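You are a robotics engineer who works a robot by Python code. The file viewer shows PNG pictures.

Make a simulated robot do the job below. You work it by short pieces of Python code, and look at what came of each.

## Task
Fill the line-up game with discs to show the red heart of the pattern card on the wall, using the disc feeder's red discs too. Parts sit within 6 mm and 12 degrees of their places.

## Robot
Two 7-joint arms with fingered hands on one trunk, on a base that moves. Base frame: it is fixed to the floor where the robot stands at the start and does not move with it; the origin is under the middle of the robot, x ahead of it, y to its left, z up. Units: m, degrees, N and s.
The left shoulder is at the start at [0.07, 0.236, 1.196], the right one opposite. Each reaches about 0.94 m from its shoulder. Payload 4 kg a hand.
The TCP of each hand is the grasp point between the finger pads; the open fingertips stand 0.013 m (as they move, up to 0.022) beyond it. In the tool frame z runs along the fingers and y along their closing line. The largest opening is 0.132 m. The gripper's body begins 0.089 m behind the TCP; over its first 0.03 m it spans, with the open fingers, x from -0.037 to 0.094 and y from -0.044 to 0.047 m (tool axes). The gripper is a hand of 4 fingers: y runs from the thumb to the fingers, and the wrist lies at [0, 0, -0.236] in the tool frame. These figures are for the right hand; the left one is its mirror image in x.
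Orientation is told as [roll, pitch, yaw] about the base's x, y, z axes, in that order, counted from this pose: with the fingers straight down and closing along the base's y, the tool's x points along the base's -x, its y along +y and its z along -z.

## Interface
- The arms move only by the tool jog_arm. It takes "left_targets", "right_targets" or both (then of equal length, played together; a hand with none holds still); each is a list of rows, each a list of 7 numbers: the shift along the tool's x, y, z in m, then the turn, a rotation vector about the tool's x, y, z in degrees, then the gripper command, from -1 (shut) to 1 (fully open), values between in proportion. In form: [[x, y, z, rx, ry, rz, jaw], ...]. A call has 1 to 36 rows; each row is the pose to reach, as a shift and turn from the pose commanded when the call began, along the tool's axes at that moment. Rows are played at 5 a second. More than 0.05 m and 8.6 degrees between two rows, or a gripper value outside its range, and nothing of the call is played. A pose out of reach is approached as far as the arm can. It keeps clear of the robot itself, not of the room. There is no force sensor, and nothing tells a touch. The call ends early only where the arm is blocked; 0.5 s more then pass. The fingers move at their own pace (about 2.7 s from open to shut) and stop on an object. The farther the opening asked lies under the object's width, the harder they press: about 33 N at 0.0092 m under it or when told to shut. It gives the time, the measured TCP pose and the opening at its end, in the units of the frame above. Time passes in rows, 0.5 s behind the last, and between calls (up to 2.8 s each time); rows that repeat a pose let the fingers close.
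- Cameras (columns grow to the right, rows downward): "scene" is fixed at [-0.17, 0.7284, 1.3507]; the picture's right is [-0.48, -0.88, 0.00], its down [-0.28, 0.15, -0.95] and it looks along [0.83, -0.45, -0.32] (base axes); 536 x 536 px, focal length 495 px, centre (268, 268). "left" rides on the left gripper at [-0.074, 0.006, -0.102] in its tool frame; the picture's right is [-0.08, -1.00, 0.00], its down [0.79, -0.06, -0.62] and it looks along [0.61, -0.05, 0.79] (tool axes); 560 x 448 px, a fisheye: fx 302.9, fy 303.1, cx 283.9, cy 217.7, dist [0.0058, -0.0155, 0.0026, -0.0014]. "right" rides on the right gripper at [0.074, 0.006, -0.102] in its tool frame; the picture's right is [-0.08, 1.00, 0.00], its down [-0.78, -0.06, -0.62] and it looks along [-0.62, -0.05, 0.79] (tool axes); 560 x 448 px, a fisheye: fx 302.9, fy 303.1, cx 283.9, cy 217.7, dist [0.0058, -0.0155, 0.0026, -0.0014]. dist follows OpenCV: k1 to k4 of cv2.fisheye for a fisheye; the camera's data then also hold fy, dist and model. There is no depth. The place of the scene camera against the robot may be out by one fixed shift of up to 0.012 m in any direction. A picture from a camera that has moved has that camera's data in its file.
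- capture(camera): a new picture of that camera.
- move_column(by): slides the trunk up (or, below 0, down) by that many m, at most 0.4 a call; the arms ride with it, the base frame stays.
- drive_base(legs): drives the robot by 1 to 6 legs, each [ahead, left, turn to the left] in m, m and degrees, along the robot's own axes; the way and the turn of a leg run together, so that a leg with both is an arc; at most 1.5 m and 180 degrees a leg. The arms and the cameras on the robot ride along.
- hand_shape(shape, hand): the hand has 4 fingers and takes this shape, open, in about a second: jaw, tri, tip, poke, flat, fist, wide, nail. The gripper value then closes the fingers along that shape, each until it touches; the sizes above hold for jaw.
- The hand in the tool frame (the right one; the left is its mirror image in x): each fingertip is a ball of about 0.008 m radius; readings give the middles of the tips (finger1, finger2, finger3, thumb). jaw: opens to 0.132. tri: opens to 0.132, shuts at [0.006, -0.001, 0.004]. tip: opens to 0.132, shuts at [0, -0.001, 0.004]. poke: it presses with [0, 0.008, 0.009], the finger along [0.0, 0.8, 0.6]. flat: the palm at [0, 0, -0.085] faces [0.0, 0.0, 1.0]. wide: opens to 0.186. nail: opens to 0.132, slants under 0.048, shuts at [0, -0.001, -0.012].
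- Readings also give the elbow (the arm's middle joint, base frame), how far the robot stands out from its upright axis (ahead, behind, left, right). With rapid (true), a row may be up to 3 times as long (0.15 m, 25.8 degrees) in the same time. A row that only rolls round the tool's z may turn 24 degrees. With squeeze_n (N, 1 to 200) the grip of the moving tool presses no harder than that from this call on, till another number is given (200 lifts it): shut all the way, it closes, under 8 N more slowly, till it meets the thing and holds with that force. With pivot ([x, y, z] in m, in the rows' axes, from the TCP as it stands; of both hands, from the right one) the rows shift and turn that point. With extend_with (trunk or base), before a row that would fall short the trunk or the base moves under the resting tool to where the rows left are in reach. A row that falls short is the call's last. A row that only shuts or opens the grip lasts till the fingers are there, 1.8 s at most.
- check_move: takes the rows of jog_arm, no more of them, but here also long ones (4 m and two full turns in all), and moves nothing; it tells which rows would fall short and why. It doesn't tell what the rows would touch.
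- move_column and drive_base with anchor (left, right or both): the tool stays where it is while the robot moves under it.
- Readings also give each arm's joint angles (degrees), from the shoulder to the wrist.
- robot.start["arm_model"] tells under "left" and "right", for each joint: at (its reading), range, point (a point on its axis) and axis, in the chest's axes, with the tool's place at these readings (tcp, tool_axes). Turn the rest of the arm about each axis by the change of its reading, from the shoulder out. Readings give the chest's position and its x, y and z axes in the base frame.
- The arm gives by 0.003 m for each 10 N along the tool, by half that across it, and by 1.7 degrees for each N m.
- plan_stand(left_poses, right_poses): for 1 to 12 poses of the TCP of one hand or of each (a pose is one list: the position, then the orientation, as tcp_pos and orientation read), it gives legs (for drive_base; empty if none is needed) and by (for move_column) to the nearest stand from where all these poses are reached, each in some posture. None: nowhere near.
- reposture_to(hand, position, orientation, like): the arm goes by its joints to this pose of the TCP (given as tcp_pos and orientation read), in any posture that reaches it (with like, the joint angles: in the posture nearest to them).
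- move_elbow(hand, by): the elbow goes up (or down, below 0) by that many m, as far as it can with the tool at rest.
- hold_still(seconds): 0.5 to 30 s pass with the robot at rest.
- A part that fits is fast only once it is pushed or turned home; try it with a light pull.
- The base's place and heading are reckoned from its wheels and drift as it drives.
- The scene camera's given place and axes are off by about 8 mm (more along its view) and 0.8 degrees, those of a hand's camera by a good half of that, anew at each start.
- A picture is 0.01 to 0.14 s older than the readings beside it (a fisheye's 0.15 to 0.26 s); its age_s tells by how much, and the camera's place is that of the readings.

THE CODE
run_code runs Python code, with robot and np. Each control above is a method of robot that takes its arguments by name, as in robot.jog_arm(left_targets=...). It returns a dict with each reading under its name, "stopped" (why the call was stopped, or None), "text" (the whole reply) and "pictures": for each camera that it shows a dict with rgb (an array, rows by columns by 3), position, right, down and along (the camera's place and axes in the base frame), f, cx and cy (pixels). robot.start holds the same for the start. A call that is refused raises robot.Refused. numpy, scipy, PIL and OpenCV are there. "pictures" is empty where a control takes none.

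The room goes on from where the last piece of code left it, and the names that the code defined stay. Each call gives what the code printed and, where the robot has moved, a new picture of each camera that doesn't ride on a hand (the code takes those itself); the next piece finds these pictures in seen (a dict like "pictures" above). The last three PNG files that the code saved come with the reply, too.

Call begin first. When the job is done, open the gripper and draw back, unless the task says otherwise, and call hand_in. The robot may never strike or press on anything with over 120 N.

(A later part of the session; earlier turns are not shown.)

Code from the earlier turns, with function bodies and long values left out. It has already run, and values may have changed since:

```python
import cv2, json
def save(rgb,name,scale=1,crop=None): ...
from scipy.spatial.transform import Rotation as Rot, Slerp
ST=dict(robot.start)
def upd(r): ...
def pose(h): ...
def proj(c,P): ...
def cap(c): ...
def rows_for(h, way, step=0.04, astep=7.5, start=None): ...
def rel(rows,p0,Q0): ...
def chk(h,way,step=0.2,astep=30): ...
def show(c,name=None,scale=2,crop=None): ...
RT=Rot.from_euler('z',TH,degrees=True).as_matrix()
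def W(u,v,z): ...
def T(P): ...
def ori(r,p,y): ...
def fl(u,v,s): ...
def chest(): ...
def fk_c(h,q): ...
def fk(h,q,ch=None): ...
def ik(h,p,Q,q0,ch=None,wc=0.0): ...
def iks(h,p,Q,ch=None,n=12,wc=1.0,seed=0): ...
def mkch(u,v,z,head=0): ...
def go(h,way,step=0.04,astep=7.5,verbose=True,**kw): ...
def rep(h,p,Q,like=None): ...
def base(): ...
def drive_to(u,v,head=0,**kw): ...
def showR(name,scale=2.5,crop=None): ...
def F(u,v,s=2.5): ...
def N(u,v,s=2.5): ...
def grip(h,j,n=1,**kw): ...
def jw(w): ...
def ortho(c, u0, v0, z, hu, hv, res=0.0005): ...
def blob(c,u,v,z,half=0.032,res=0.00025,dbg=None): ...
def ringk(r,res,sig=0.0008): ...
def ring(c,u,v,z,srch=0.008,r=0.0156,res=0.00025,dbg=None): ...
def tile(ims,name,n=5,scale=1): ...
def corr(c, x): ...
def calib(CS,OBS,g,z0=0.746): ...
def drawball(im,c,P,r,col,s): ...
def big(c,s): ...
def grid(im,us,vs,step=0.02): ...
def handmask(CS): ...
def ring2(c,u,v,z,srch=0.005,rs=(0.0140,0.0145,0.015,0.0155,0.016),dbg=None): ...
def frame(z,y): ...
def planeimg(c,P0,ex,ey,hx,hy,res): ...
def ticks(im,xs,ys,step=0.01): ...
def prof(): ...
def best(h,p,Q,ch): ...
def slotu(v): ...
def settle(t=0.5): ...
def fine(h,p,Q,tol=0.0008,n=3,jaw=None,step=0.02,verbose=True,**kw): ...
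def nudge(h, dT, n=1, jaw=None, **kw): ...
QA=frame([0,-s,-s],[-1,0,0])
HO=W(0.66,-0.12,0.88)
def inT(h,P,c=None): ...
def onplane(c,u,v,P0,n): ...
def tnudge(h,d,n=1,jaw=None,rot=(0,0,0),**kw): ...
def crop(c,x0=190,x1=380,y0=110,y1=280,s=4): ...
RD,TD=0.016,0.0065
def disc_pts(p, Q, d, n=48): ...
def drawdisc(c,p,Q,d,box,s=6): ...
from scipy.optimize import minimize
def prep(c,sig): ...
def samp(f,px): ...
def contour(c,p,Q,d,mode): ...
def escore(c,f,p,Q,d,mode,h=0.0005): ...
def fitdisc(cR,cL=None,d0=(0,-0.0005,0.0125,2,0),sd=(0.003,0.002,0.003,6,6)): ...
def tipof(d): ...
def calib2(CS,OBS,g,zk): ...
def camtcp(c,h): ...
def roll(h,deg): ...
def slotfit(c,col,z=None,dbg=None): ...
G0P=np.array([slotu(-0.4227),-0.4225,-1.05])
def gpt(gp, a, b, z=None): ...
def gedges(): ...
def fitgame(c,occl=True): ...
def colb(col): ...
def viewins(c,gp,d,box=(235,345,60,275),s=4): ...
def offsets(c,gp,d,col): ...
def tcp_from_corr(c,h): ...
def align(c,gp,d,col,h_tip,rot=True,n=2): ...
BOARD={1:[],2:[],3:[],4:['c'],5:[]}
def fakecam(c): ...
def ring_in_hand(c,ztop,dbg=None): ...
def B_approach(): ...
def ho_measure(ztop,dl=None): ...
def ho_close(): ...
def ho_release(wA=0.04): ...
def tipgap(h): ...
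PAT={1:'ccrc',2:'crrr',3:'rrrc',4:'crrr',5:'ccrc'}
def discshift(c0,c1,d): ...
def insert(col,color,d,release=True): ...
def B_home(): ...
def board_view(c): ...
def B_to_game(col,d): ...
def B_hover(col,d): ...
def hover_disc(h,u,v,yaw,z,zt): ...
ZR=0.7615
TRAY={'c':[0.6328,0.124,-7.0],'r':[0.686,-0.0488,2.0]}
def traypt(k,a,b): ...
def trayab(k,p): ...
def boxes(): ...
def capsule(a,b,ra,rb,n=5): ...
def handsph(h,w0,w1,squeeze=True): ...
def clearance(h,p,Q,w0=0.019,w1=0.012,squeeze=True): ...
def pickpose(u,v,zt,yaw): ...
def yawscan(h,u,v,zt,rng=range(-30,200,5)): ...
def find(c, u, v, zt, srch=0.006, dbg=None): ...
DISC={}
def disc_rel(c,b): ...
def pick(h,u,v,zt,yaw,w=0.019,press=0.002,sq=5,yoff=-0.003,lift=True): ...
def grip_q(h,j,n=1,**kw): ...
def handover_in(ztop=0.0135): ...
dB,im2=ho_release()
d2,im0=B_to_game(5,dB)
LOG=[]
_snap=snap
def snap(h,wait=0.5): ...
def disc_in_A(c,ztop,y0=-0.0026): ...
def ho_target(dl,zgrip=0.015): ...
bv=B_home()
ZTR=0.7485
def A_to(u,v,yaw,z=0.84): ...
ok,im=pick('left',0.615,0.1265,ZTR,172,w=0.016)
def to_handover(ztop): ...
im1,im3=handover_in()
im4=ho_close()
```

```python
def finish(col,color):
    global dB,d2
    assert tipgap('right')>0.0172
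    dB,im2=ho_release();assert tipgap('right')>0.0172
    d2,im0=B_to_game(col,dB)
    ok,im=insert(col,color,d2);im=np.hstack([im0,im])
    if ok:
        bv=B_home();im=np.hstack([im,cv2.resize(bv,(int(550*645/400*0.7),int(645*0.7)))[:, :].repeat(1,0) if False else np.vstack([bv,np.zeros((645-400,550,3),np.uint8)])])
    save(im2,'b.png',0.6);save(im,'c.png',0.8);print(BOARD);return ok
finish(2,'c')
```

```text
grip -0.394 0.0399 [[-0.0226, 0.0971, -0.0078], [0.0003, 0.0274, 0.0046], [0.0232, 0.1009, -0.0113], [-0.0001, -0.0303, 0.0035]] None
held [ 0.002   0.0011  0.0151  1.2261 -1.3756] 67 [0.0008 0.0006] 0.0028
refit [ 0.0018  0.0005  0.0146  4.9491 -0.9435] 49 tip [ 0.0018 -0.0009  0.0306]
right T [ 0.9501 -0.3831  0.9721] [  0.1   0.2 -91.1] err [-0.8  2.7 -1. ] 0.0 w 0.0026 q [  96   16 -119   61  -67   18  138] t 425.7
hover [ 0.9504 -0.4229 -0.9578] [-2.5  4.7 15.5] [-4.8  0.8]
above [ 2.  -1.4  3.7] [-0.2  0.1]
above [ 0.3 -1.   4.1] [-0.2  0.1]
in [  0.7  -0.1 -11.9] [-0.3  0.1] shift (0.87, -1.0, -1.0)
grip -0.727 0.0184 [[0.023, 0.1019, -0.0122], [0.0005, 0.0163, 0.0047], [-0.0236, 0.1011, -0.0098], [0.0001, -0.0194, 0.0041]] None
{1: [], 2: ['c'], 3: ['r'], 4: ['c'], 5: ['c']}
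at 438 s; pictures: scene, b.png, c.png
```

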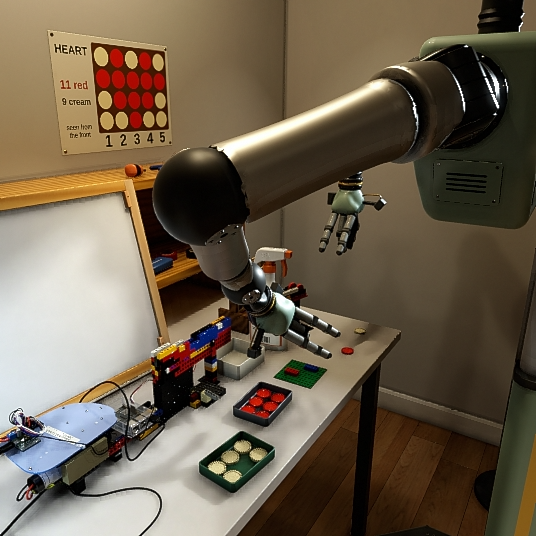

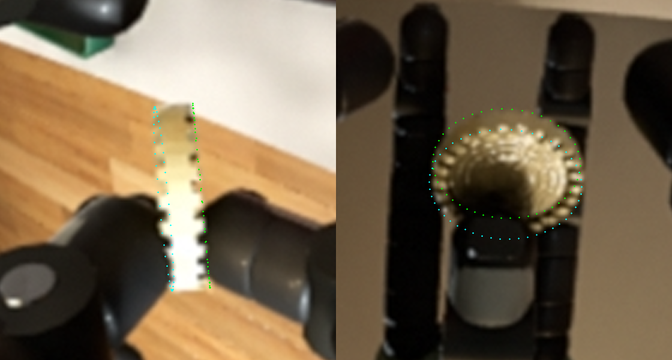

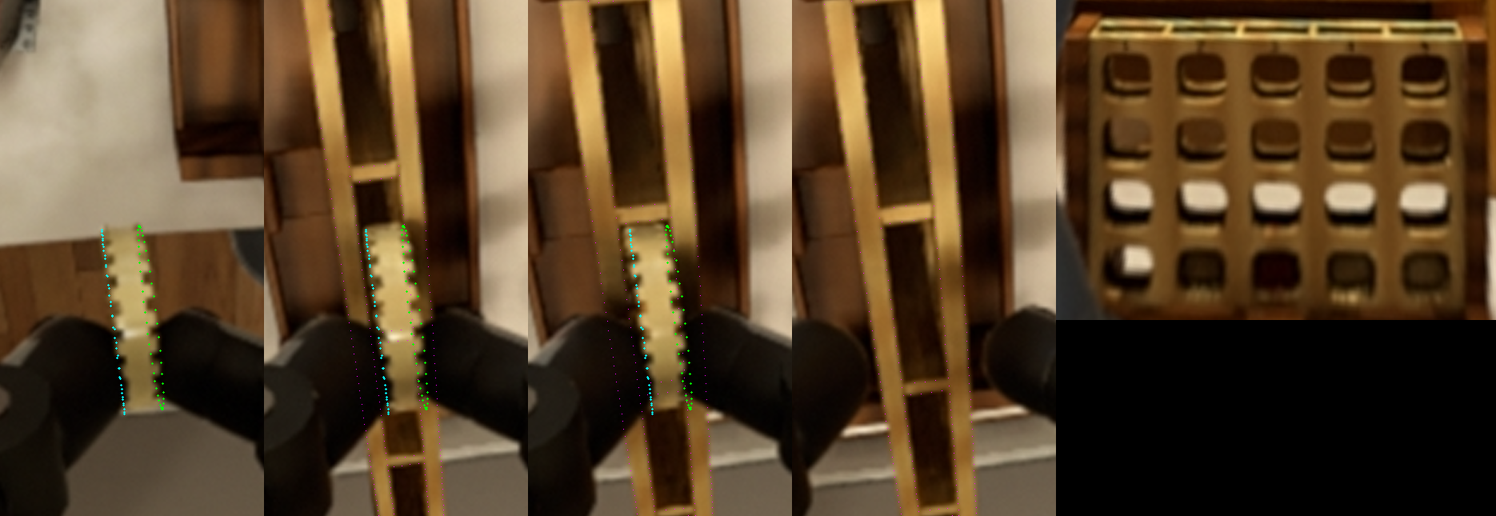

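```python
def pick(h,u,v,zt,yaw,w=0.016,press=0.002,sq=5,yoff=-0.003,xoff=0.001):
    cl=clearance(h,*pickpose(u,v,zt,yaw),w0=w);print('clearance',cl);assert cl[0]>0.0015
    Q=ori(0,0,yaw);dbg=[]
    assert go(h,[(W(u,v,zt+0.06),Q,jw(0.044))],verbose=False,squeeze_n=sq)
    c=snap(h);b,*r=find(c,u,v,zt,srch=0.008);print('far',b,r)
    go(h,[(W(b[0],b[1],zt+0.036)-Q[:,1]*yoff,Q)],verbose=False)
    c=snap(h);b,*r=find(c,b[0],b[1],zt,srch=0.004,dbg=dbg);d=disc_rel(c,b);print('near',b,r,'in tool',d)
    cl=clearance(h,*pickpose(b[0],b[1],zt,yaw),w0=w);assert cl[0]>0.001,cl
    grip_q(h,jw(w),n=3)
    z0=(c['tcp'][0][2]+pose(h)[0][2])/2
    tnudge(h,[d[0]-xoff,d[1]-yoff,z0-(zt+0.0138)-0.004],n=3)
    ca=snap(h);z1=(ca['tcp'][0][2]+pose(h)[0][2])/2
    dl,sv,im=disc_in_A(ca,z1-zt,y0=yoff);print('above',dl,round(sv,1),'z',round(z1,4),'w',ST[h+'_width'])
    tnudge(h,[np.clip(dl[0]-xoff,-.002,.002)*0.8,np.clip(dl[1]-yoff,-.003,.003),0])
    tnudge(h,[0,0,z1-(zt+0.0138)+press],n=3)
    c0=snap(h);print('down z',round(pose(h)[0][2],4),round(c0['tcp'][0][2],4),'w',ST[h+'_width'])
    grip_q(h,-1,n=2,squeeze_n=sq);settle();w1=ST[h+'_width'];g1=tipgap(h)
    tnudge(h,[0,0,-0.010-press],n=4)
    c2=snap(h);w2=ST[h+'_width'];g2=tipgap(h);print('closed',w1,round(g1,4),'lifted',w2,round(g2,4))
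    ok=0.0265<g2<0.037
    return ok,np.hstack([cv2.resize(dbg[0],(450,450)),cv2.resize(im,(420,450)),crop(c0,215,355,130,280,3),crop(c2,215,355,130,280,3)])
def pick_and_hand(u,v,zt,yaw,**kw):
    A_to(u,v,yaw)
    ok,im=pick('left',u,v,zt,yaw,**kw);save(im,'a.png',0.7);print('picked',ok)
    if not ok: return False
    im1,im3=handover_in();im4=ho_close();print(tipgap('right'))
    tile([im1,im4],'b.png',2,0.65);return True
pick_and_hand(0.651,0.1225,ZTR,177)
```

```text
left T [0.6498 0.1221 0.8402] [  0.5   0.1 177.1] err [-1.2 -0.4  0.2] 0.5 w 0.0438 q [  69   68 -106  118  -60  -23   42] t 442.8
clearance (0.0049, 'trayr', 'idle')
far [0.652  0.122  0.7485] [0.48, 0.15, array([ 0.4, -0.1])]
near [0.6519 0.1222 0.7485] [0.47, 0.22, array([0.3, 0.3])] in tool [ 0.0026 -0.0051  0.0364]
above [-0.0002 -0.0042  0.0202] 23.4 z 0.7654 w 0.0156
down z 0.7628 0.7631 w 0.0159
closed 0.0086 0.0301 lifted 0.0114 0.03
picked True
left T [ 0.6592 -0.1111  0.8903] [-0.9 44.9 89.6] err [-0.8 -2.9 -1.5] 0.7 w 0.0114 q [  62   63 -105  118  -25    2  -49] t 461.1
right T [ 0.6599 -0.155   0.9109] [ -44.7   -0.2 -179.9] err [-0.1 -3.2 -0.9] 0.4 w 0.0185 q [  76   36 -118  118  -17  -10 -118] t 466.6
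in A [-0.0012 -0.0066  0.0168] pred in B [ 0.0066 -0.0019  0.047 ] fit [ 0.0077 -0.0017  0.0477  1.1506 -1.2729] 40
in A [-0.0012 -0.0066  0.0168] pred in B [-0.0001  0.0013  0.0213] fit [ 0.0015  0.0016  0.0224  1.7206 -1.1659] 45
in A [-0.0012 -0.0066  0.0168] pred in B [0.0034 0.0039 0.0148] fit [ 0.0037  0.0023  0.015   0.6041 -0.351 ] 47
grip -1 0.0041 [[0.0229, 0.089, -0.0009], [-0.0002, 0.0084, 0.0056], [-0.0223, 0.0858, -0.0011], [0.0005, -0.0102, 0.0028]] None
B width 0.0041 A width 0.0113
0.0186
at 473 s; pictures: scene, a.png, b.png
```

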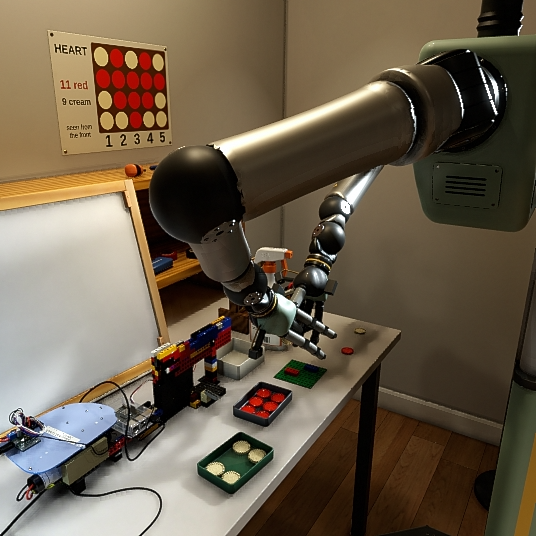

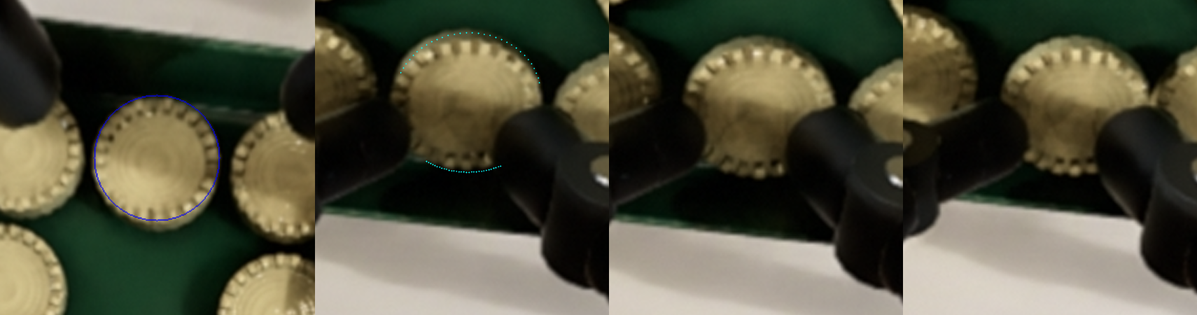

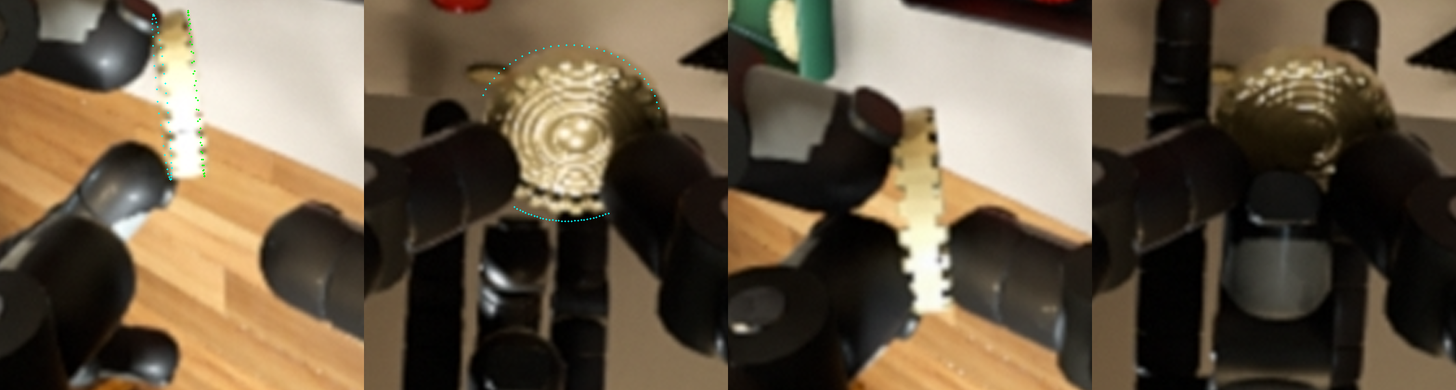

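```python
finish(1,'c')
def fittray(c,k,srch=0.012):
    f=prep(c,0.8);A=[];B=[];NA=[];NB=[]
    for s_ in(-1,1):
        b=np.linspace(-0.05,0.05,30);A+=[s_*0.0413]*30;B+=list(b);NA+=[s_]*30;NB+=[0]*30
        a=np.linspace(-0.033,0.033,22);A+=list(a);B+=[s_*0.0582]*22;NA+=[0]*22;NB+=[s_]*22
    A,B,NA,NB=map(np.array,(A,B,NA,NB))
    def pts(x,a,b):
        h=np.radians(x[2]);return np.stack([x[0]+a*np.cos(h)-b*np.sin(h),x[1]+a*np.sin(h)+b*np.cos(h),0*a+ZR],1)@RT.T
    x0=np.array(TRAY[k]);sc=np.array([1e-3,1e-3,1.])
    def cost(e,h=0.0009):
        x=x0+e*sc;g=(samp(f,proj(c,pts(x,A+NA*h,B+NB*h)))-samp(f,proj(c,pts(x,A-NA*h,B-NB*h)))).mean(1)
        return -np.clip(g,-0.1,0.3).mean()
    n=srch*1000
    e=min((np.array([a,b,t],float) for a in np.arange(-n,n+1,2) for b in np.arange(-n,n+1,2) for t in(-6,-3,0,3,6)),key=lambda e:cost(e,0.002))
    e=minimize(cost,e,method='Nelder-Mead',options=dict(initial_simplex=e+np.vstack([np.zeros(3),np.eye(3)]),xatol=0.05,fatol=1e-4)).x
    x=x0+e*sc;TRAY[k]=list(x);print('tray',k,x,round(-cost(e),2))
    im,us,vs=ortho(c,x[0],x[1],ZR,0.06,0.08,0.0003)
    for p in T(pts(x,A,B)): cv2.circle(im,(int(round((vs[0]-p[1])/0.0003)),int(round((us[0]-p[0])/0.0003))),1,(255,0,255),-1)
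    return im
def survey(k,guesses):
    u,v,_=TRAY[k];p,Q=pose('left')
    if Q[2,2]>-0.95: go('left',[(W(0.655,-0.06,0.88),ori(0,0,90),jw(0.044))],verbose=False)
    Qs=ori(0,0,180)@Rot.from_euler('y',-22,degrees=True).as_matrix()
    go('left',[(W(u+0.02,v,0.86),ori(0,0,135),jw(0.1)),(W(u+0.025,v,0.84),Qs)])
    c=snap('left');im=fittray(c,k);dbg=[]
    for n in guesses:
        o=find(c,*DISC[n][:2],ZTR,srch=0.011,dbg=dbg);DISC[n]=o[0];print(n,o[:3],np.round(trayab(k,o[0])*1000,1))
    return c,np.hstack([im]+[cv2.resize(x,(im.shape[0]//2,)*2).repeat(2,0)[:im.shape[0]] if False else np.vstack([cv2.resize(x,(200,200)),np.zeros((im.shape[0]-200,200,3),np.uint8)]) for x in dbg])
print(T(ori(0,0,180)@Rot.from_euler('y',-22,degrees=True).as_matrix()@np.array([0.61,-0.05,0.79])))
```

```text
grip -0.394 0.0396 [[-0.0233, 0.1021, -0.012], [-0.0003, 0.0281, 0.0043], [0.0232, 0.1033, -0.0125], [-0.0003, -0.03, 0.0041]] None
held [ 0.0035  0.0003  0.0137  4.0228 -1.1818] 63 [0.0004 0.0002] 0.0041
refit [ 0.0034  0.0003  0.0129  4.1706 -0.8184] 52 tip [ 0.0034 -0.0009  0.0289]
right T [ 0.9508 -0.3476  0.9706] [  0.    0.  -90.6] err [-0.8  1.4 -1.1] 0.1 w 0.0041 q [  95   11 -118   58  -69   18  139] t 486.5
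hover [ 0.9509 -0.4227 -0.9321] [-1.2  5.4 16.9] [-4.2  1.2]
above [ 0.3 -0.9  3.1] [-0.2 -0.2]
in [ -1.2  -2.1 -11.6] [ 0.  -0.2] shift (0.92, 0.0, 0.0)
grip -0.727 0.0186 [[0.0228, 0.0985, -0.0093], [-0.0003, 0.0174, 0.0048], [-0.0234, 0.1025, -0.0126], [0.0001, -0.0184, 0.0027]] None
{1: ['c'], 2: ['c'], 3: ['r'], 4: ['c'], 5: ['c']}
[ 0.2696  0.05   -0.961 ]
at 498 s; pictures: scene, b.png, c.png
```

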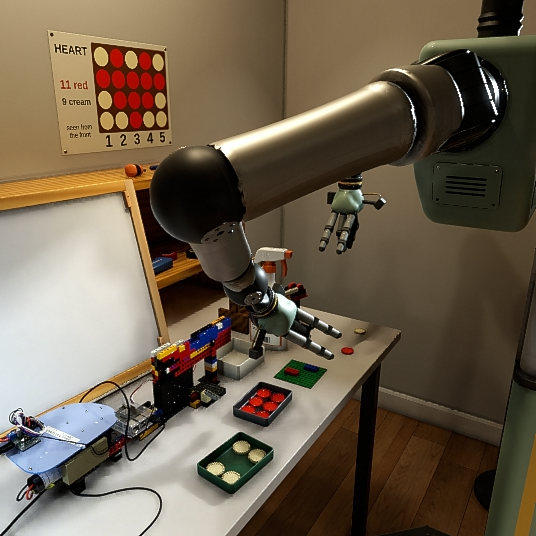

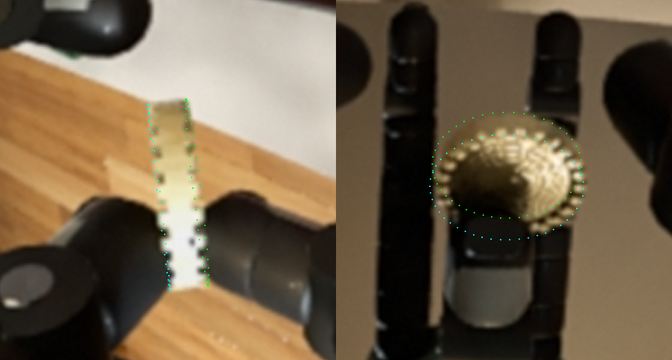

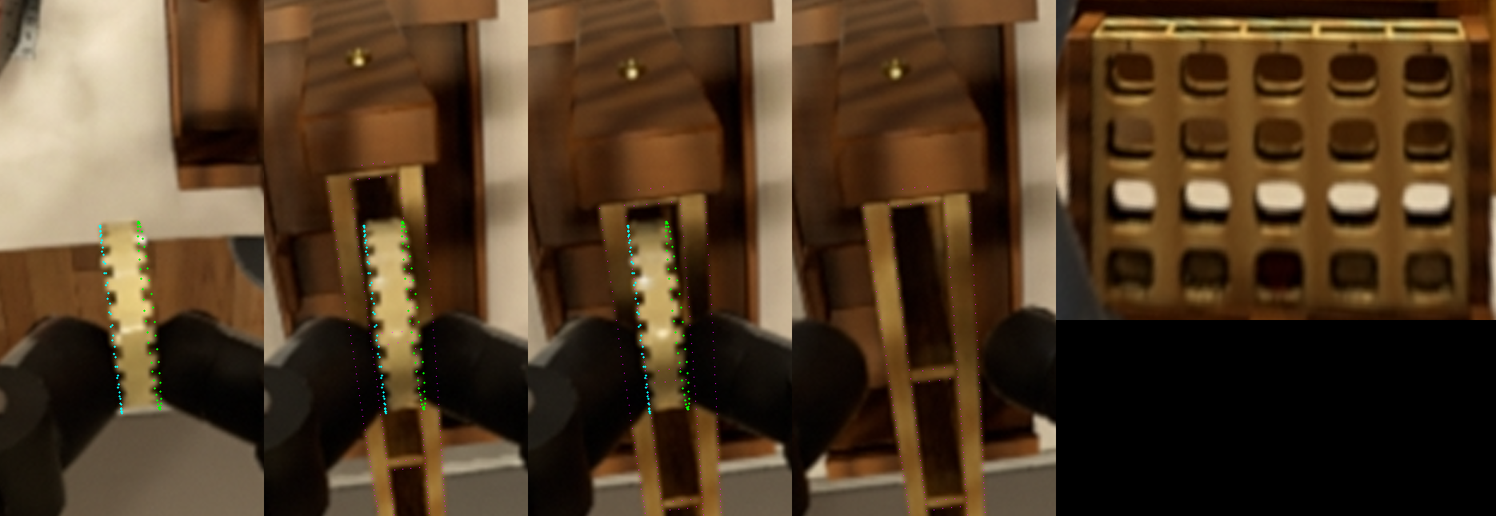

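```python
print(ST['chest position'],ST['trunk travel left (down, up)'])
c,im1=survey('c',['ca','cc','cd','cf'])
c,im2=survey('r',['ra','rb','rc','rd','re','rf'])
save(im1,'a.png');save(im2,'b.png')
```

```text
[0.3621, -0.0291, 1.3514] [-0.831, 0.109]
left T [0.6594 0.1263 0.8378] [  -0.1  -21.9 -179.8] err [ 1.6  2.3 -2.2] 0.2 w 0.0996 q [  76   52 -112   97  -73    3   44] t 503.4
tray c [ 0.6325  0.1301 -7.0036] 0.15
ca (array([0.6534, 0.1618, 0.7485]), 0.48, 0.05) [16.9 34.1]
cc (array([0.6467, 0.0898, 0.7485]), 0.48, 0.06) [ 19.  -38.3]
cd (array([0.6176, 0.1665, 0.7485]), 0.48, 0.07) [-19.2  34.4]
cf (array([0.6097, 0.0948, 0.7485]), 0.47, 0.11) [-18.2 -37.8]
left T [ 0.7071 -0.0505  0.838 ] [  0.1 -22.1 179.8] err [-3.9 -1.7 -2. ] 0.2 w 0.0981 q [  78   26 -115   87  -70   11   61] t 510.2
tray r [ 0.6877 -0.0463  1.9196] 0.14
ra (array([ 0.701 , -0.0127,  0.7485]), 0.46, 0.12) [14.4 33.1]
rb (array([ 0.7032, -0.0487,  0.7485]), 0.45, 0.13) [15.4 -2.9]
rc (array([ 0.7053, -0.084 ,  0.7485]), 0.44, 0.11) [ 16.3 -38.3]
rd (array([ 0.6648, -0.0116,  0.7485]), 0.45, 0.16) [-21.8  35.5]
re (array([ 0.6672, -0.0496,  0.7485]), 0.41, 0.15) [-20.6  -2.6]
rf (array([ 0.6694, -0.085 ,  0.7485]), 0.42, 0.16) [-19.7 -38.1]
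at 511 s; pictures: scene, a.png, b.png
```

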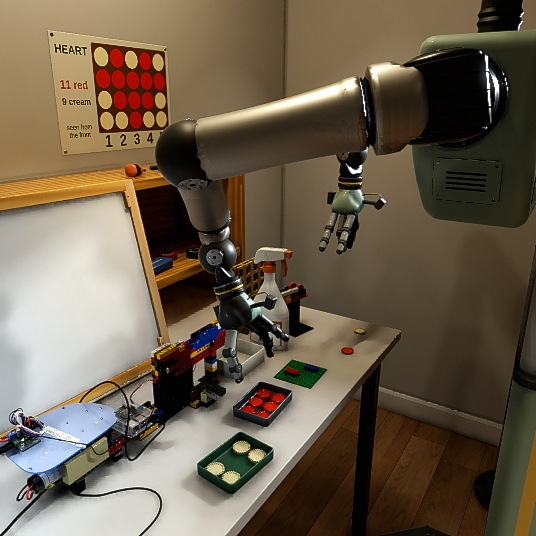

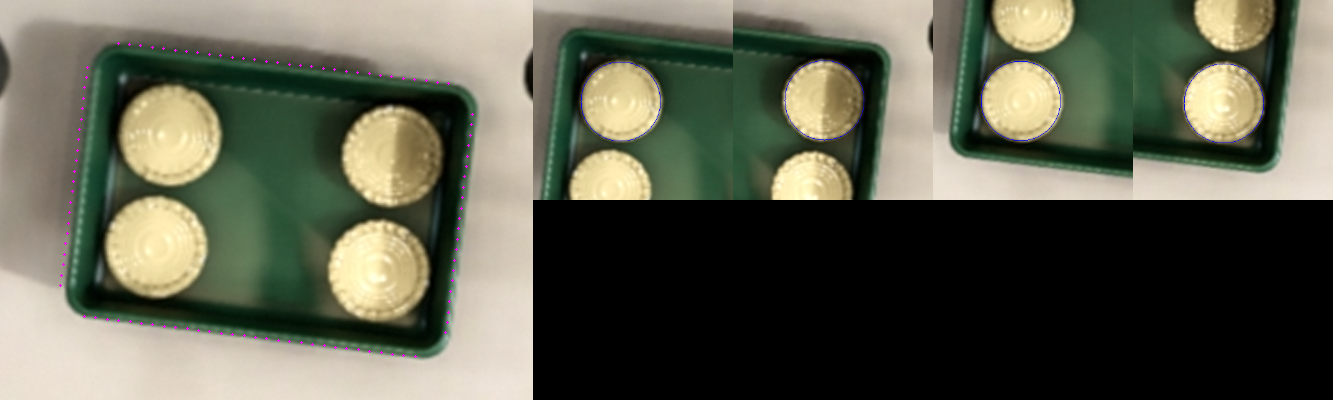

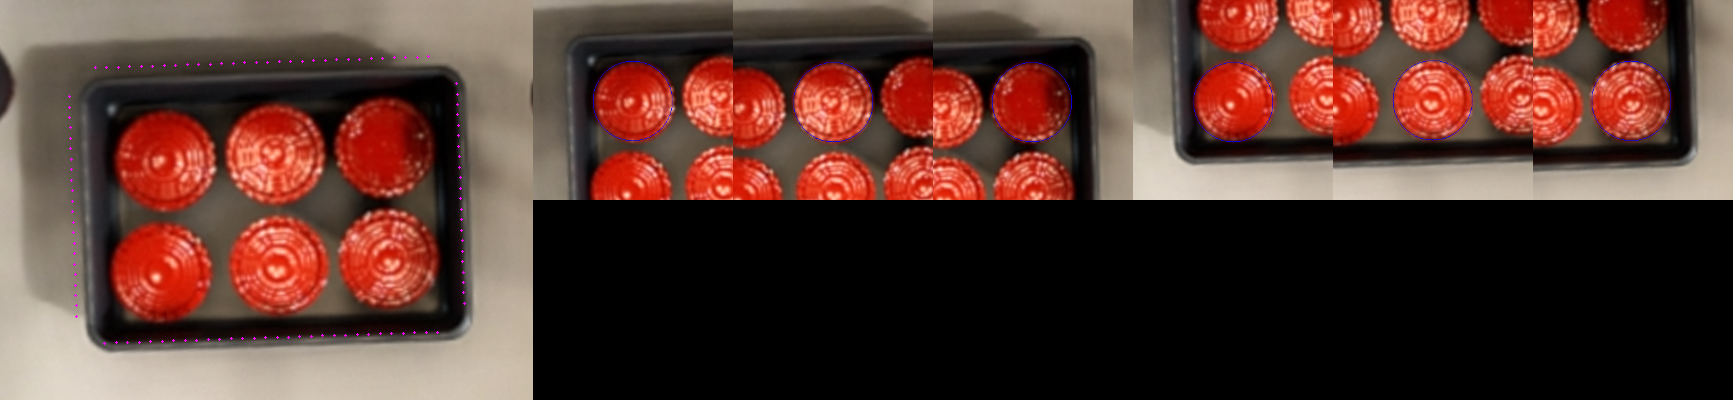

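```python
TRAY={'c':[0.6322,0.1286,-7.0],'r':[0.6855,-0.0488,2.0]}
def fittray(c,k,srch=0.012):
    f=prep(c,0.7);A=[];B=[];NA=[];NB=[]
    for s_ in(-1,1):
        b=np.linspace(-0.05,0.05,26);A+=[s_*0.0413]*26;B+=list(b);NA+=[s_]*26;NB+=[0]*26
        a=np.linspace(-0.033,0.033,22);A+=list(a);B+=[s_*0.0582]*22;NA+=[0]*22;NB+=[s_]*22
    A,B,NA,NB=map(np.array,(A,B,NA,NB))
    def pts(x,a,b):
        h=np.radians(x[2]);return np.stack([x[0]+a*np.cos(h)-b*np.sin(h),x[1]+a*np.sin(h)+b*np.cos(h),0*a+ZR],1)@RT.T
    x0=np.array(TRAY[k]);sc=np.array([1e-3,1e-3,1.])
    def cost(e,h=0.0009):
        x=x0+e*sc;g=(samp(f,proj(c,pts(x,A+NA*h,B+NB*h)))-samp(f,proj(c,pts(x,A-NA*h,B-NB*h))))[:,0]
        return -np.sqrt(np.clip(g,0,0.16)).mean()
    n=srch*1000
    e=min((np.array([a,b,t],float) for a in np.arange(-n,n+1,1.5) for b in np.arange(-n,n+1,1.5) for t in(-4,-2,0,2,4)),key=lambda e:cost(e,0.0014))
    e=minimize(cost,e,method='Nelder-Mead',options=dict(initial_simplex=e+np.vstack([np.zeros(3),np.eye(3)*.7]),xatol=0.05,fatol=1e-4)).x
    x=x0+e*sc;TRAY[k]=list(x);print('tray',k,x,round(-cost(e),2))
    im,us,vs=ortho(c,x[0],x[1],ZR,0.06,0.08,0.0003)
    for p in T(pts(x,A,B)): cv2.circle(im,(int(round((vs[0]-p[1])/0.0003)),int(round((us[0]-p[0])/0.0003))),1,(255,0,255),-1)
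    return im
fittray(LOG[-1],'r');fittray(LOG[-2],'c')
def A_to(u,v,yaw,z=0.84):
    p,Q=pose('left')
    if Q[2,2]>-0.8:
        go('left',[(W(0.655,-0.06,0.88),ori(0,0,90),jw(0.044))],verbose=False)
        go('left',[(W(u,v,z),ori(0,0,(90+yaw)/2),jw(0.044)),(None,ori(0,0,yaw))],verbose=False)
    else: go('left',[(W(u,v,z),ori(0,0,yaw),jw(0.044))],verbose=False)
pick_and_hand(*DISC['re'][:2],ZTR,182)
```

```text
tray r [ 0.6873 -0.0477  3.9249] 0.3
tray c [ 0.6329  0.1292 -6.6764] 0.36
clearance (0.0069, 'plate', 'idle')
far [ 0.6679 -0.048   0.7485] [0.47, 0.16, array([ 0.7, -0.2])]
near [ 0.669  -0.0475  0.7485] [0.46, 0.22, array([-0.1, -0. ])] in tool [ 0.0006 -0.006   0.0359]
above [-0.0005 -0.0007  0.0199] 30.8 z 0.7651 w 0.0151
down z 0.7637 0.7631 w 0.0172
closed 0.0125 0.03 lifted 0.0123 0.0311
picked True
left T [ 0.6589 -0.1066  0.8905] [-0.7 44.8 89.4] err [-1.1  1.5 -1.3] 0.5 w 0.0123 q [  74   61 -121  118  -18    4  -46] t 529.6
right T [ 0.6614 -0.147   0.9158] [-45.1   0.  179.7] err [1.4 4.8 4. ] 0.3 w 0.0188 q [  77   35 -120  118  -16  -11 -117] t 534.9
in A [ 0.     -0.0028  0.0168] pred in B [0.002  0.0046 0.048 ] fit [ 0.0016  0.0052  0.0483  1.3102 -0.636 ] 58
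in A [ 0.     -0.0028  0.0168] pred in B [0.002  0.0004 0.0216] fit [ 0.0006 -0.0004  0.0216  0.5362 -0.2742] 57
in A [ 0.     -0.0028  0.0168] pred in B [0.0016 0.0016 0.0139] fit [0.0011 0.0009 0.0144 1.3743 0.3025] 56
grip -1 0.0041 [[0.0232, 0.092, -0.0043], [0.0004, 0.0084, 0.0052], [-0.0228, 0.0916, -0.0029], [-0.0001, -0.0102, 0.0032]] None
B width 0.0041 A width 0.0123
0.0186
at 541 s; pictures: scene, a.png, b.png
```

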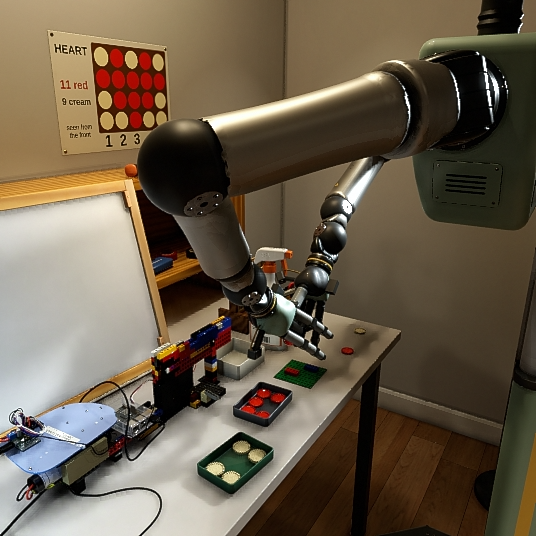

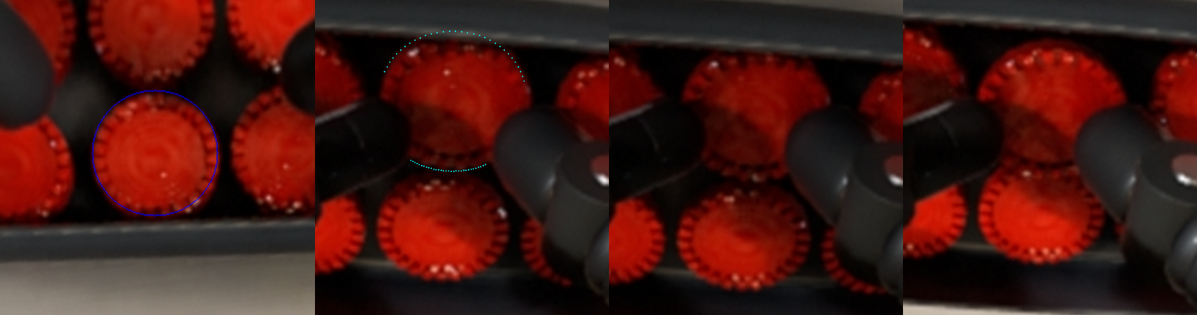

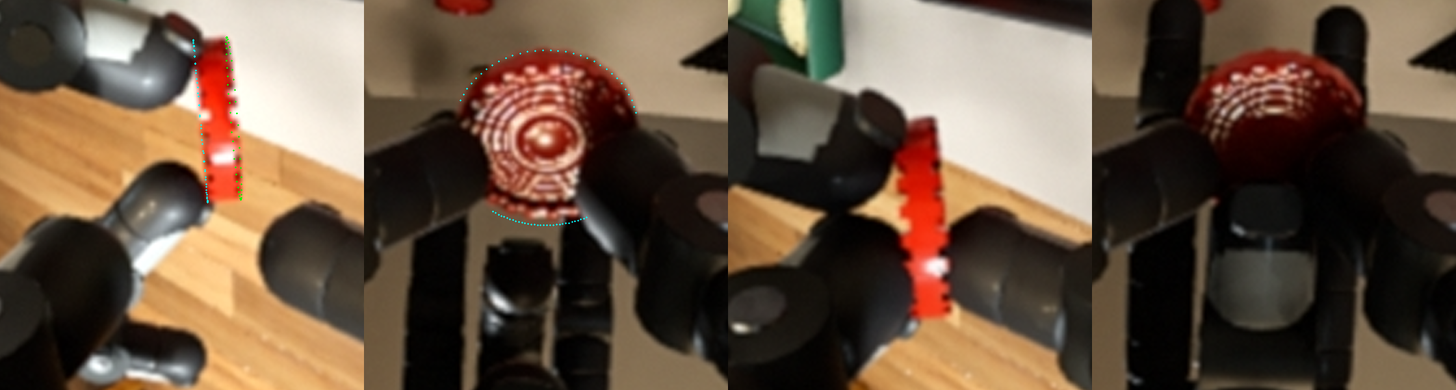

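```python
TRAY['r']=[0.6865,-0.048,2.0]
finish(4,'r')
```

```text
grip -0.394 0.0399 [[-0.0226, 0.1021, -0.0119], [-0.0006, 0.0282, 0.0049], [0.0226, 0.101, -0.0111], [0.0004, -0.0296, 0.0035]] None
held [ 0.0013  0.0006  0.0151  1.6673 -1.1538] 76 [0.0006 0.0009] 0.0041
refit [ 0.0008  0.0002  0.0158  3.9265 -0.458 ] 52 tip [ 0.0008 -0.0009  0.0318]
right T [ 0.9505 -0.4624  0.9731] [  0.2   0.2 -90.7] err [ 0.9 -3.  -0. ] 0.1 w 0.0038 q [  96   24 -119   62  -68   17  130] t 554.9
hover [ 0.9513 -0.4222 -1.0438] [ 0.2 -2.1 16.9] [-3.8  0.9]
above [-1.9  1.1  4.3] [-0.2 -0.3]
above [-0.3  0.   4.8] [-0.4 -0.2]
in [ -1.    0.9 -12.5] [-0.2 -0.3] shift (0.49, 0.0, -7.0)
NOT RELEASED
{1: ['c'], 2: ['c'], 3: ['r'], 4: ['c'], 5: ['c']}
at 560 s; pictures: scene, b.png, c.png
```

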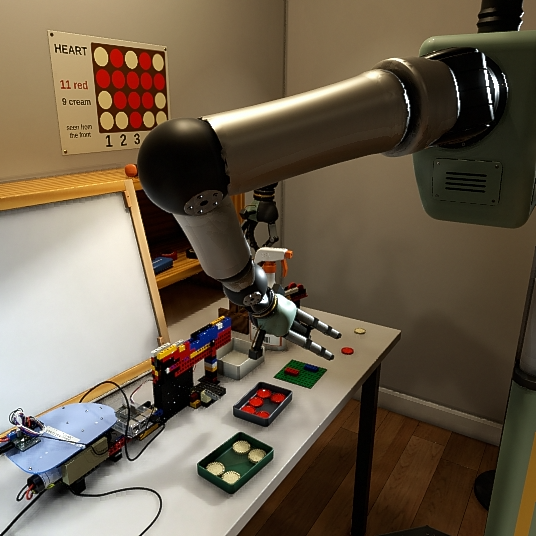

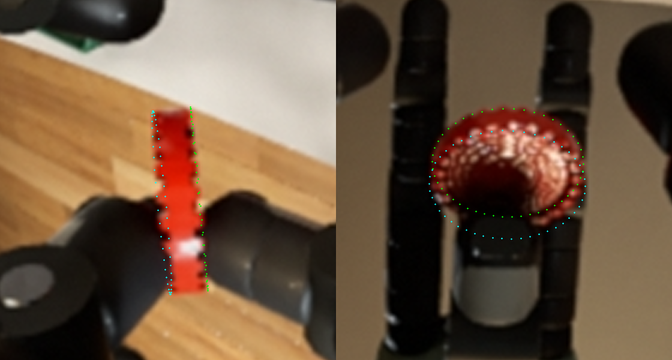

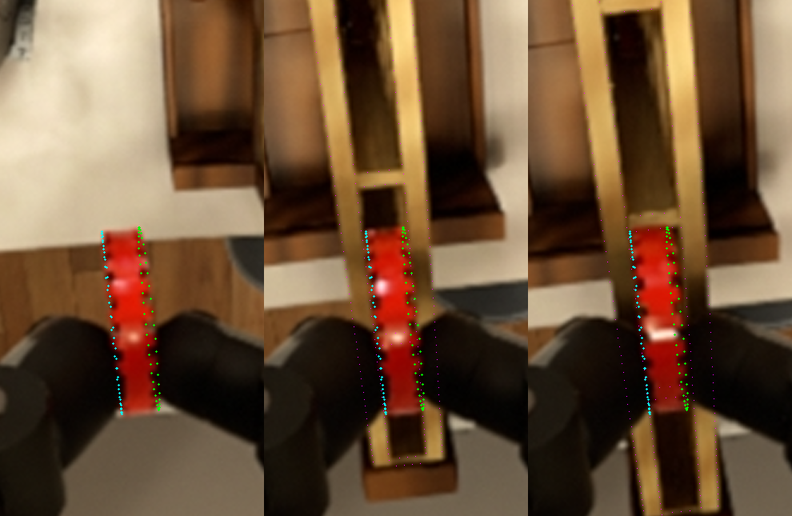

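```python
ca,cb_=LOG[-2],LOG[-1]
tile([crop(x,255,325,135,250,8) for x in(ca,cb_)],'a.png',2)
for x in(ca,cb_): print(fitdisc(x,None,d0=d2,sd=(0.002,0.001,0.002,2,1.5))[:2])
```

```text
(array([ 0.0012, -0.0005,  0.0165,  6.1241, -0.2575]), np.float64(52.55095385678194))
(array([ 0.0018,  0.0006,  0.0144,  3.6764, -1.5399]), np.float64(54.961417420473985))
at 560 s; pictures: a.png
```

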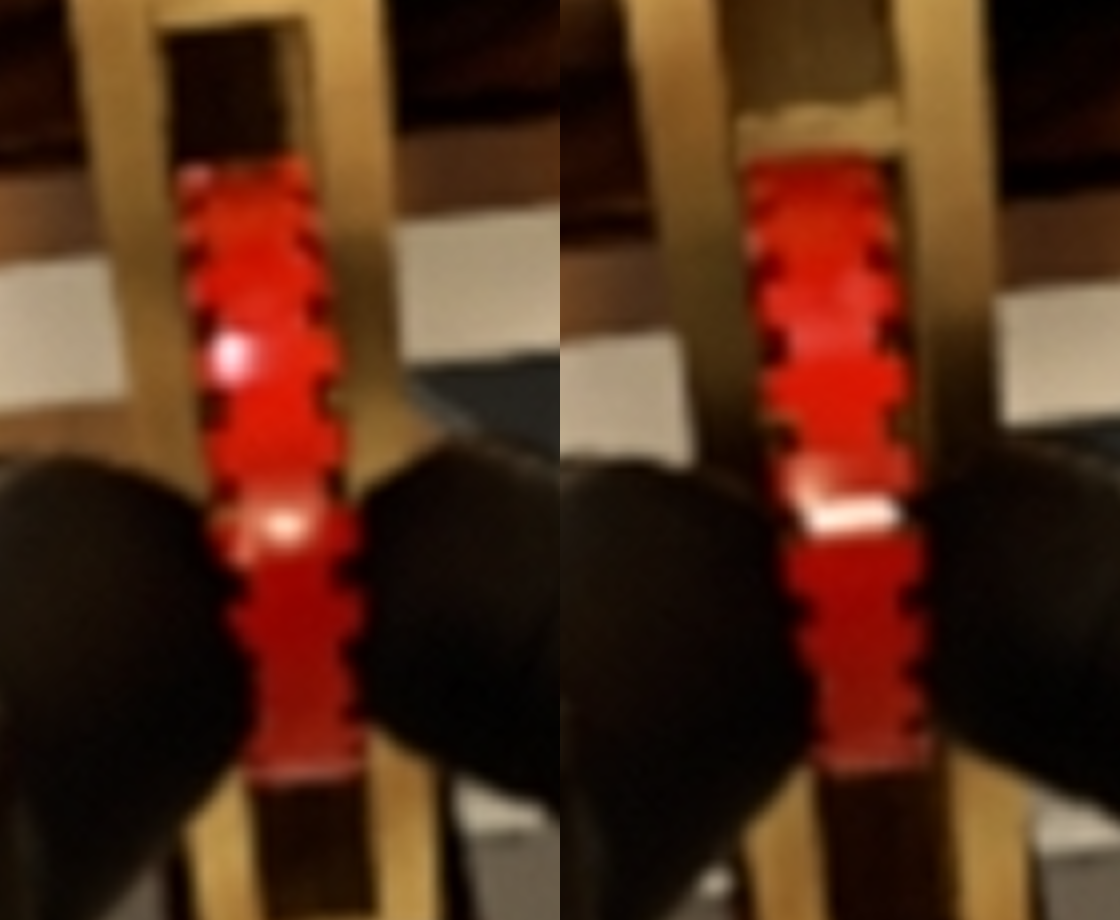

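```python
grip('right',jw(0.018),n=2);c=snap('right');im=viewins(c,fitgame(c),None,s=3);BOARD[4].append('r')
bv=B_home();save(np.hstack([im,np.vstack([bv,np.zeros((245,550,3),np.uint8)])]),'a.png',0.8)
def insert(col,color,d,release=True):
    assert PAT[col][len(BOARD[col])]==color
    c=snap('right');gp=fitgame(c);o=offsets(c,gp,d,col);print('hover',gp,np.round(o[1]*1000,1),np.round(o[2:],1))
    assert np.abs(gp-G0P)[:2].max()<0.003
    align(c,gp,d,col,0.003,n=3)
    for i in range(5):
        c0=snap('right');gp0=fitgame(c0);o=offsets(c0,gp0,d,col);print('above',np.round(o[1]*1000,1),np.round(o[2:],1))
        if (abs(o[1][0])<0.0005 and abs(o[1][1])<0.001) or i==4: break
        align(c0,gp0,d,col,0.0025,rot=False,n=1)
    depth=min(0.011,d[2]+RD-0.0145-0.0035)
    align(c0,gp0,d,col,-0.004,rot=False,n=3)
    c=snap('right');gp=fitgame(c);o=offsets(c,gp,d,col);sh=discshift(c0,c,d);print('tip in',np.round(o[1]*1000,1),sh)
    align(c,gp,d,col,-depth,rot=False,n=3)
    c=snap('right');gp=fitgame(c);o=offsets(c,gp,d,col);sh=discshift(c0,c,d)
    print('in',np.round(o[1]*1000,1),np.round(o[2:],1),'shift',sh)
    ims=[viewins(c0,gp0,d,s=3),viewins(c,gp,d,s=3)]
    ok=sh[0]>0.6 and abs(sh[1])<=1.5 and abs(sh[2])<=2 and o[1][2]<-depth+0.0025 and abs(o[1][0])<0.002
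    if ok and release:
        grip_q('right',jw(0.018),n=2);c=snap('right');ims.append(viewins(c,gp,None,s=3));BOARD[col].append(color)
    else: print('NOT RELEASED')
    return ok,np.hstack(ims)
def force_release(col,color):
    assert PAT[col][len(BOARD[col])]==color
    grip('right',jw(0.018),n=2);c=snap('right');im=viewins(c,fitgame(c),None,s=3);BOARD[col].append(color)
    bv=B_home();save(np.hstack([im,np.vstack([bv,np.zeros((245,550,3),np.uint8)])]),'c.png',0.8);print(BOARD)
```

```text
grip -0.727 0.0192 [[0.0223, 0.1001, -0.0105], [-0.0003, 0.0167, 0.0052], [-0.0231, 0.1018, -0.0125], [-0.0004, -0.0188, 0.0039]] None
at 567 s; pictures: scene, a.png
```

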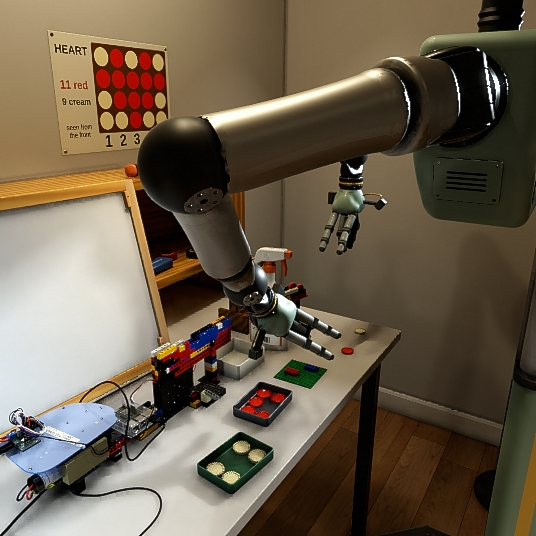

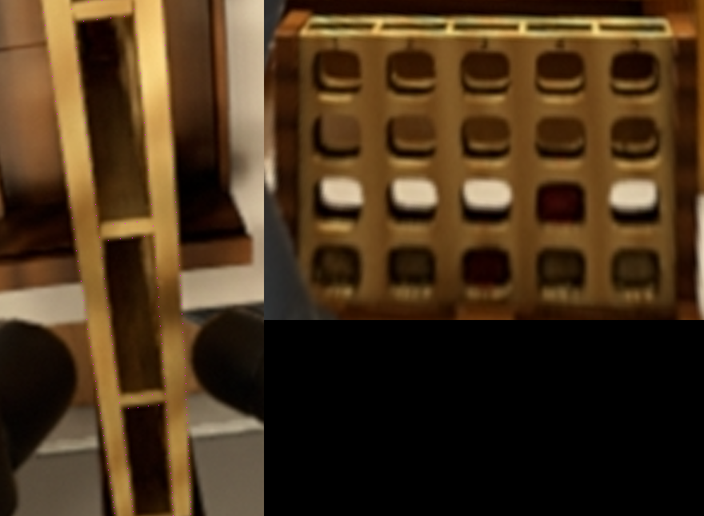

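```python
print(ST['left_joint angles'])
pick_and_hand(*DISC['rb'][:2],ZTR,180)
```

```text
[74.3, 60.3, -122.0, 118.5, -17.3, 3.7, -46.2]
clearance (0.0083, 'plate', 'idle')
far [ 0.7039 -0.0459  0.7485] [0.48, 0.17, array([ 0.2, -0.1])]
near [ 0.7032 -0.0469  0.7485] [0.47, 0.19, array([-1.7,  0.3])] in tool [ 0.0011 -0.001   0.036 ]
above [ 0.002  -0.0025  0.0197] 50.9 z 0.765 w 0.0161
down z 0.7627 0.7628 w 0.016
closed 0.0128 0.0312 lifted 0.0116 0.0307
picked True
left T [ 0.6607 -0.1072  0.892 ] [-0.1 45.  90.2] err [0.7 0.9 0.2] 0.3 w 0.0115 q [  73   61 -120  118  -18    4  -46] t 588.8
right T [ 0.6604 -0.1504  0.9117] [-44.8   0.1 180. ] err [ 0.4  1.4 -0.1] 0.2 w 0.0192 q [  76   35 -119  117  -16  -10 -118] t 594.3
in A [ 0.     -0.0031  0.0168] pred in B [ 0.0006 -0.0005  0.0458] fit [ 0.0013 -0.0003  0.0464  1.382  -0.2156] 57
in A [ 0.     -0.0031  0.0168] pred in B [0.0018 0.0023 0.0223] fit [0.0023 0.0022 0.0233 0.8814 0.0294] 58
in A [ 0.     -0.0031  0.0168] pred in B [0.0004 0.0009 0.0131] fit [ 0.0019  0.0015  0.0147  0.6889 -0.3543] 53
grip -1 0.0049 [[0.0235, 0.0927, -0.0036], [-0.0001, 0.0082, 0.0053], [-0.0227, 0.097, -0.0072], [-0.0007, -0.011, 0.0028]] None
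B width 0.0049 A width 0.0112
0.019200000000000002
at 600 s; pictures: scene, a.png, b.png
```

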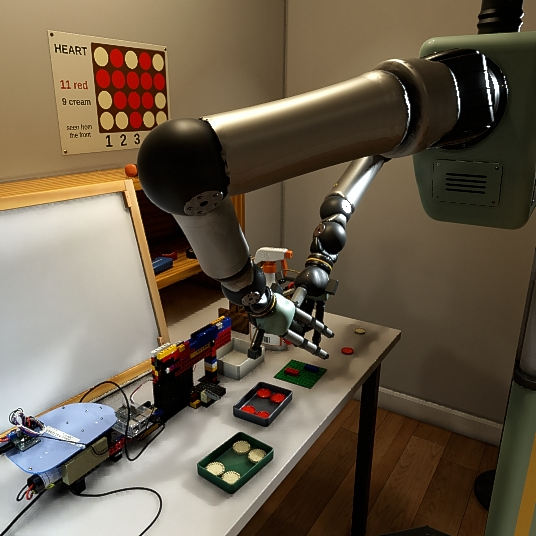

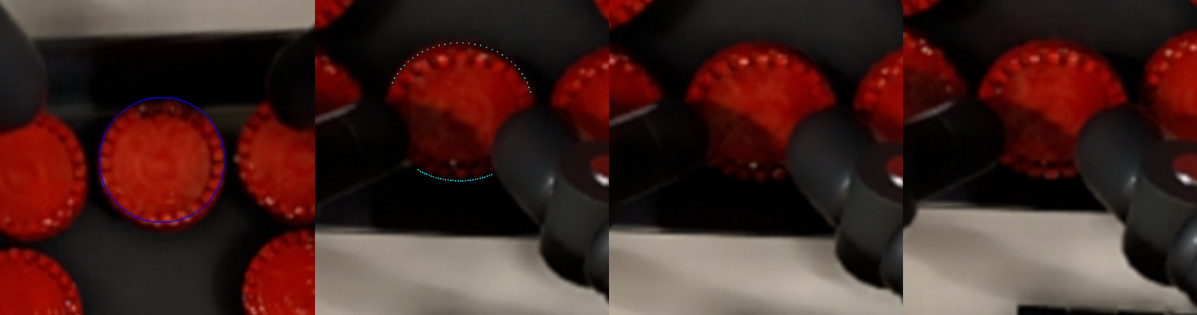

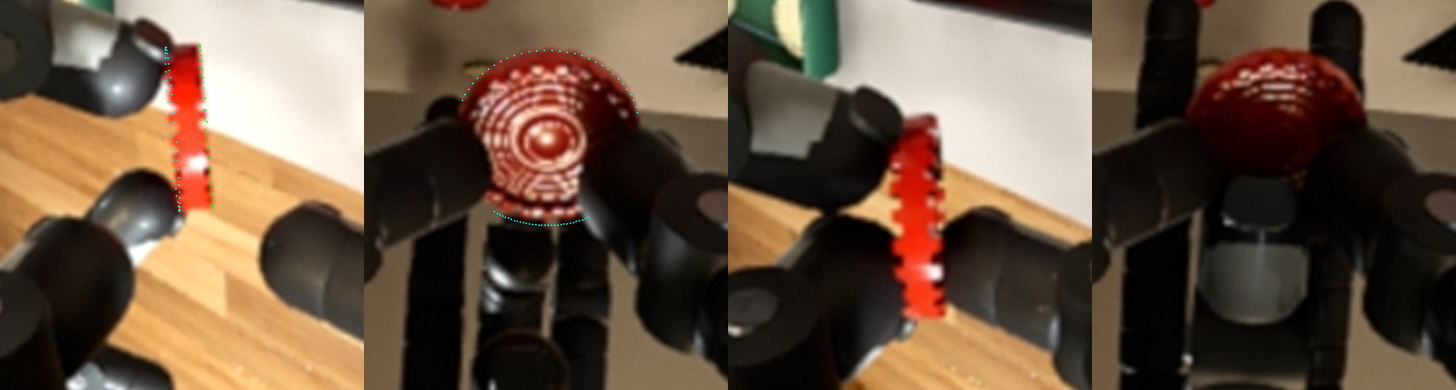

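```python
if finish(3,'r'):
    keep=list(TRAY['r'])
    c,im2=survey('r',['ra','rc','rd','rf']);save(im2,'a.png',0.9)
```

```text
grip -0.394 0.041 [[-0.0226, 0.1005, -0.0109], [0.0001, 0.0282, 0.0054], [0.0225, 0.1023, -0.0128], [-0.0002, -0.0298, 0.0047]] None
held [ 0.0017 -0.0006  0.0143  2.844   0.5209] 81 [-0.0004 -0.0004] 0.0046
refit [ 0.0016 -0.0012  0.0152  8.1485 -0.0464] 54 tip [ 0.0016 -0.0034  0.0311]
right T [ 0.9515 -0.4208  0.9716] [  0.    0.4 -91.2] err [ 1.2  1.9 -0.7] 0.1 w 0.003 q [  96   20 -118   62  -69   17  134] t 613.8
hover [ 0.9508 -0.4233 -0.912 ] [-3.3  4.4 15.3] [-8.1 -0.1]
above [ 0.9 -0.7  1. ] [-0.2 -0.1]
above [0.1 0.  1.4] [-0.2 -0.1]
tip in [ 0.5 -0.5 -3.5] (0.87, -0.5, -0.5)
in [-0.   1.  -9.9] [-0.2 -0.1] shift (0.76, -0.5, -0.5)
{1: ['c'], 2: ['c'], 3: ['r', 'r'], 4: ['c', 'r'], 5: ['c']}
left T [ 0.711  -0.0469  0.8393] [  0.4 -21.9 179.9] err [-0.5  1.1 -0.7] 0.4 w 0.0991 q [  78   27 -114   87  -71   10   60] t 632.9
tray r [ 0.6828 -0.0465  3.4079] 0.28
ra (array([ 0.7008, -0.0111,  0.7485]), 0.44, 0.13) [20.1 34.2]
rc (array([ 0.7054, -0.083 ,  0.7485]), 0.43, 0.16) [ 20.4 -37.9]
rd (array([ 0.6649, -0.0097,  0.7485]), 0.44, 0.16) [-15.8  37.8]
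rf (array([ 0.6698, -0.0837,  0.7485]), 0.42, 0.21) [-15.3 -36.4]
at 633 s; pictures: scene, b.png, c.png, a.png
```

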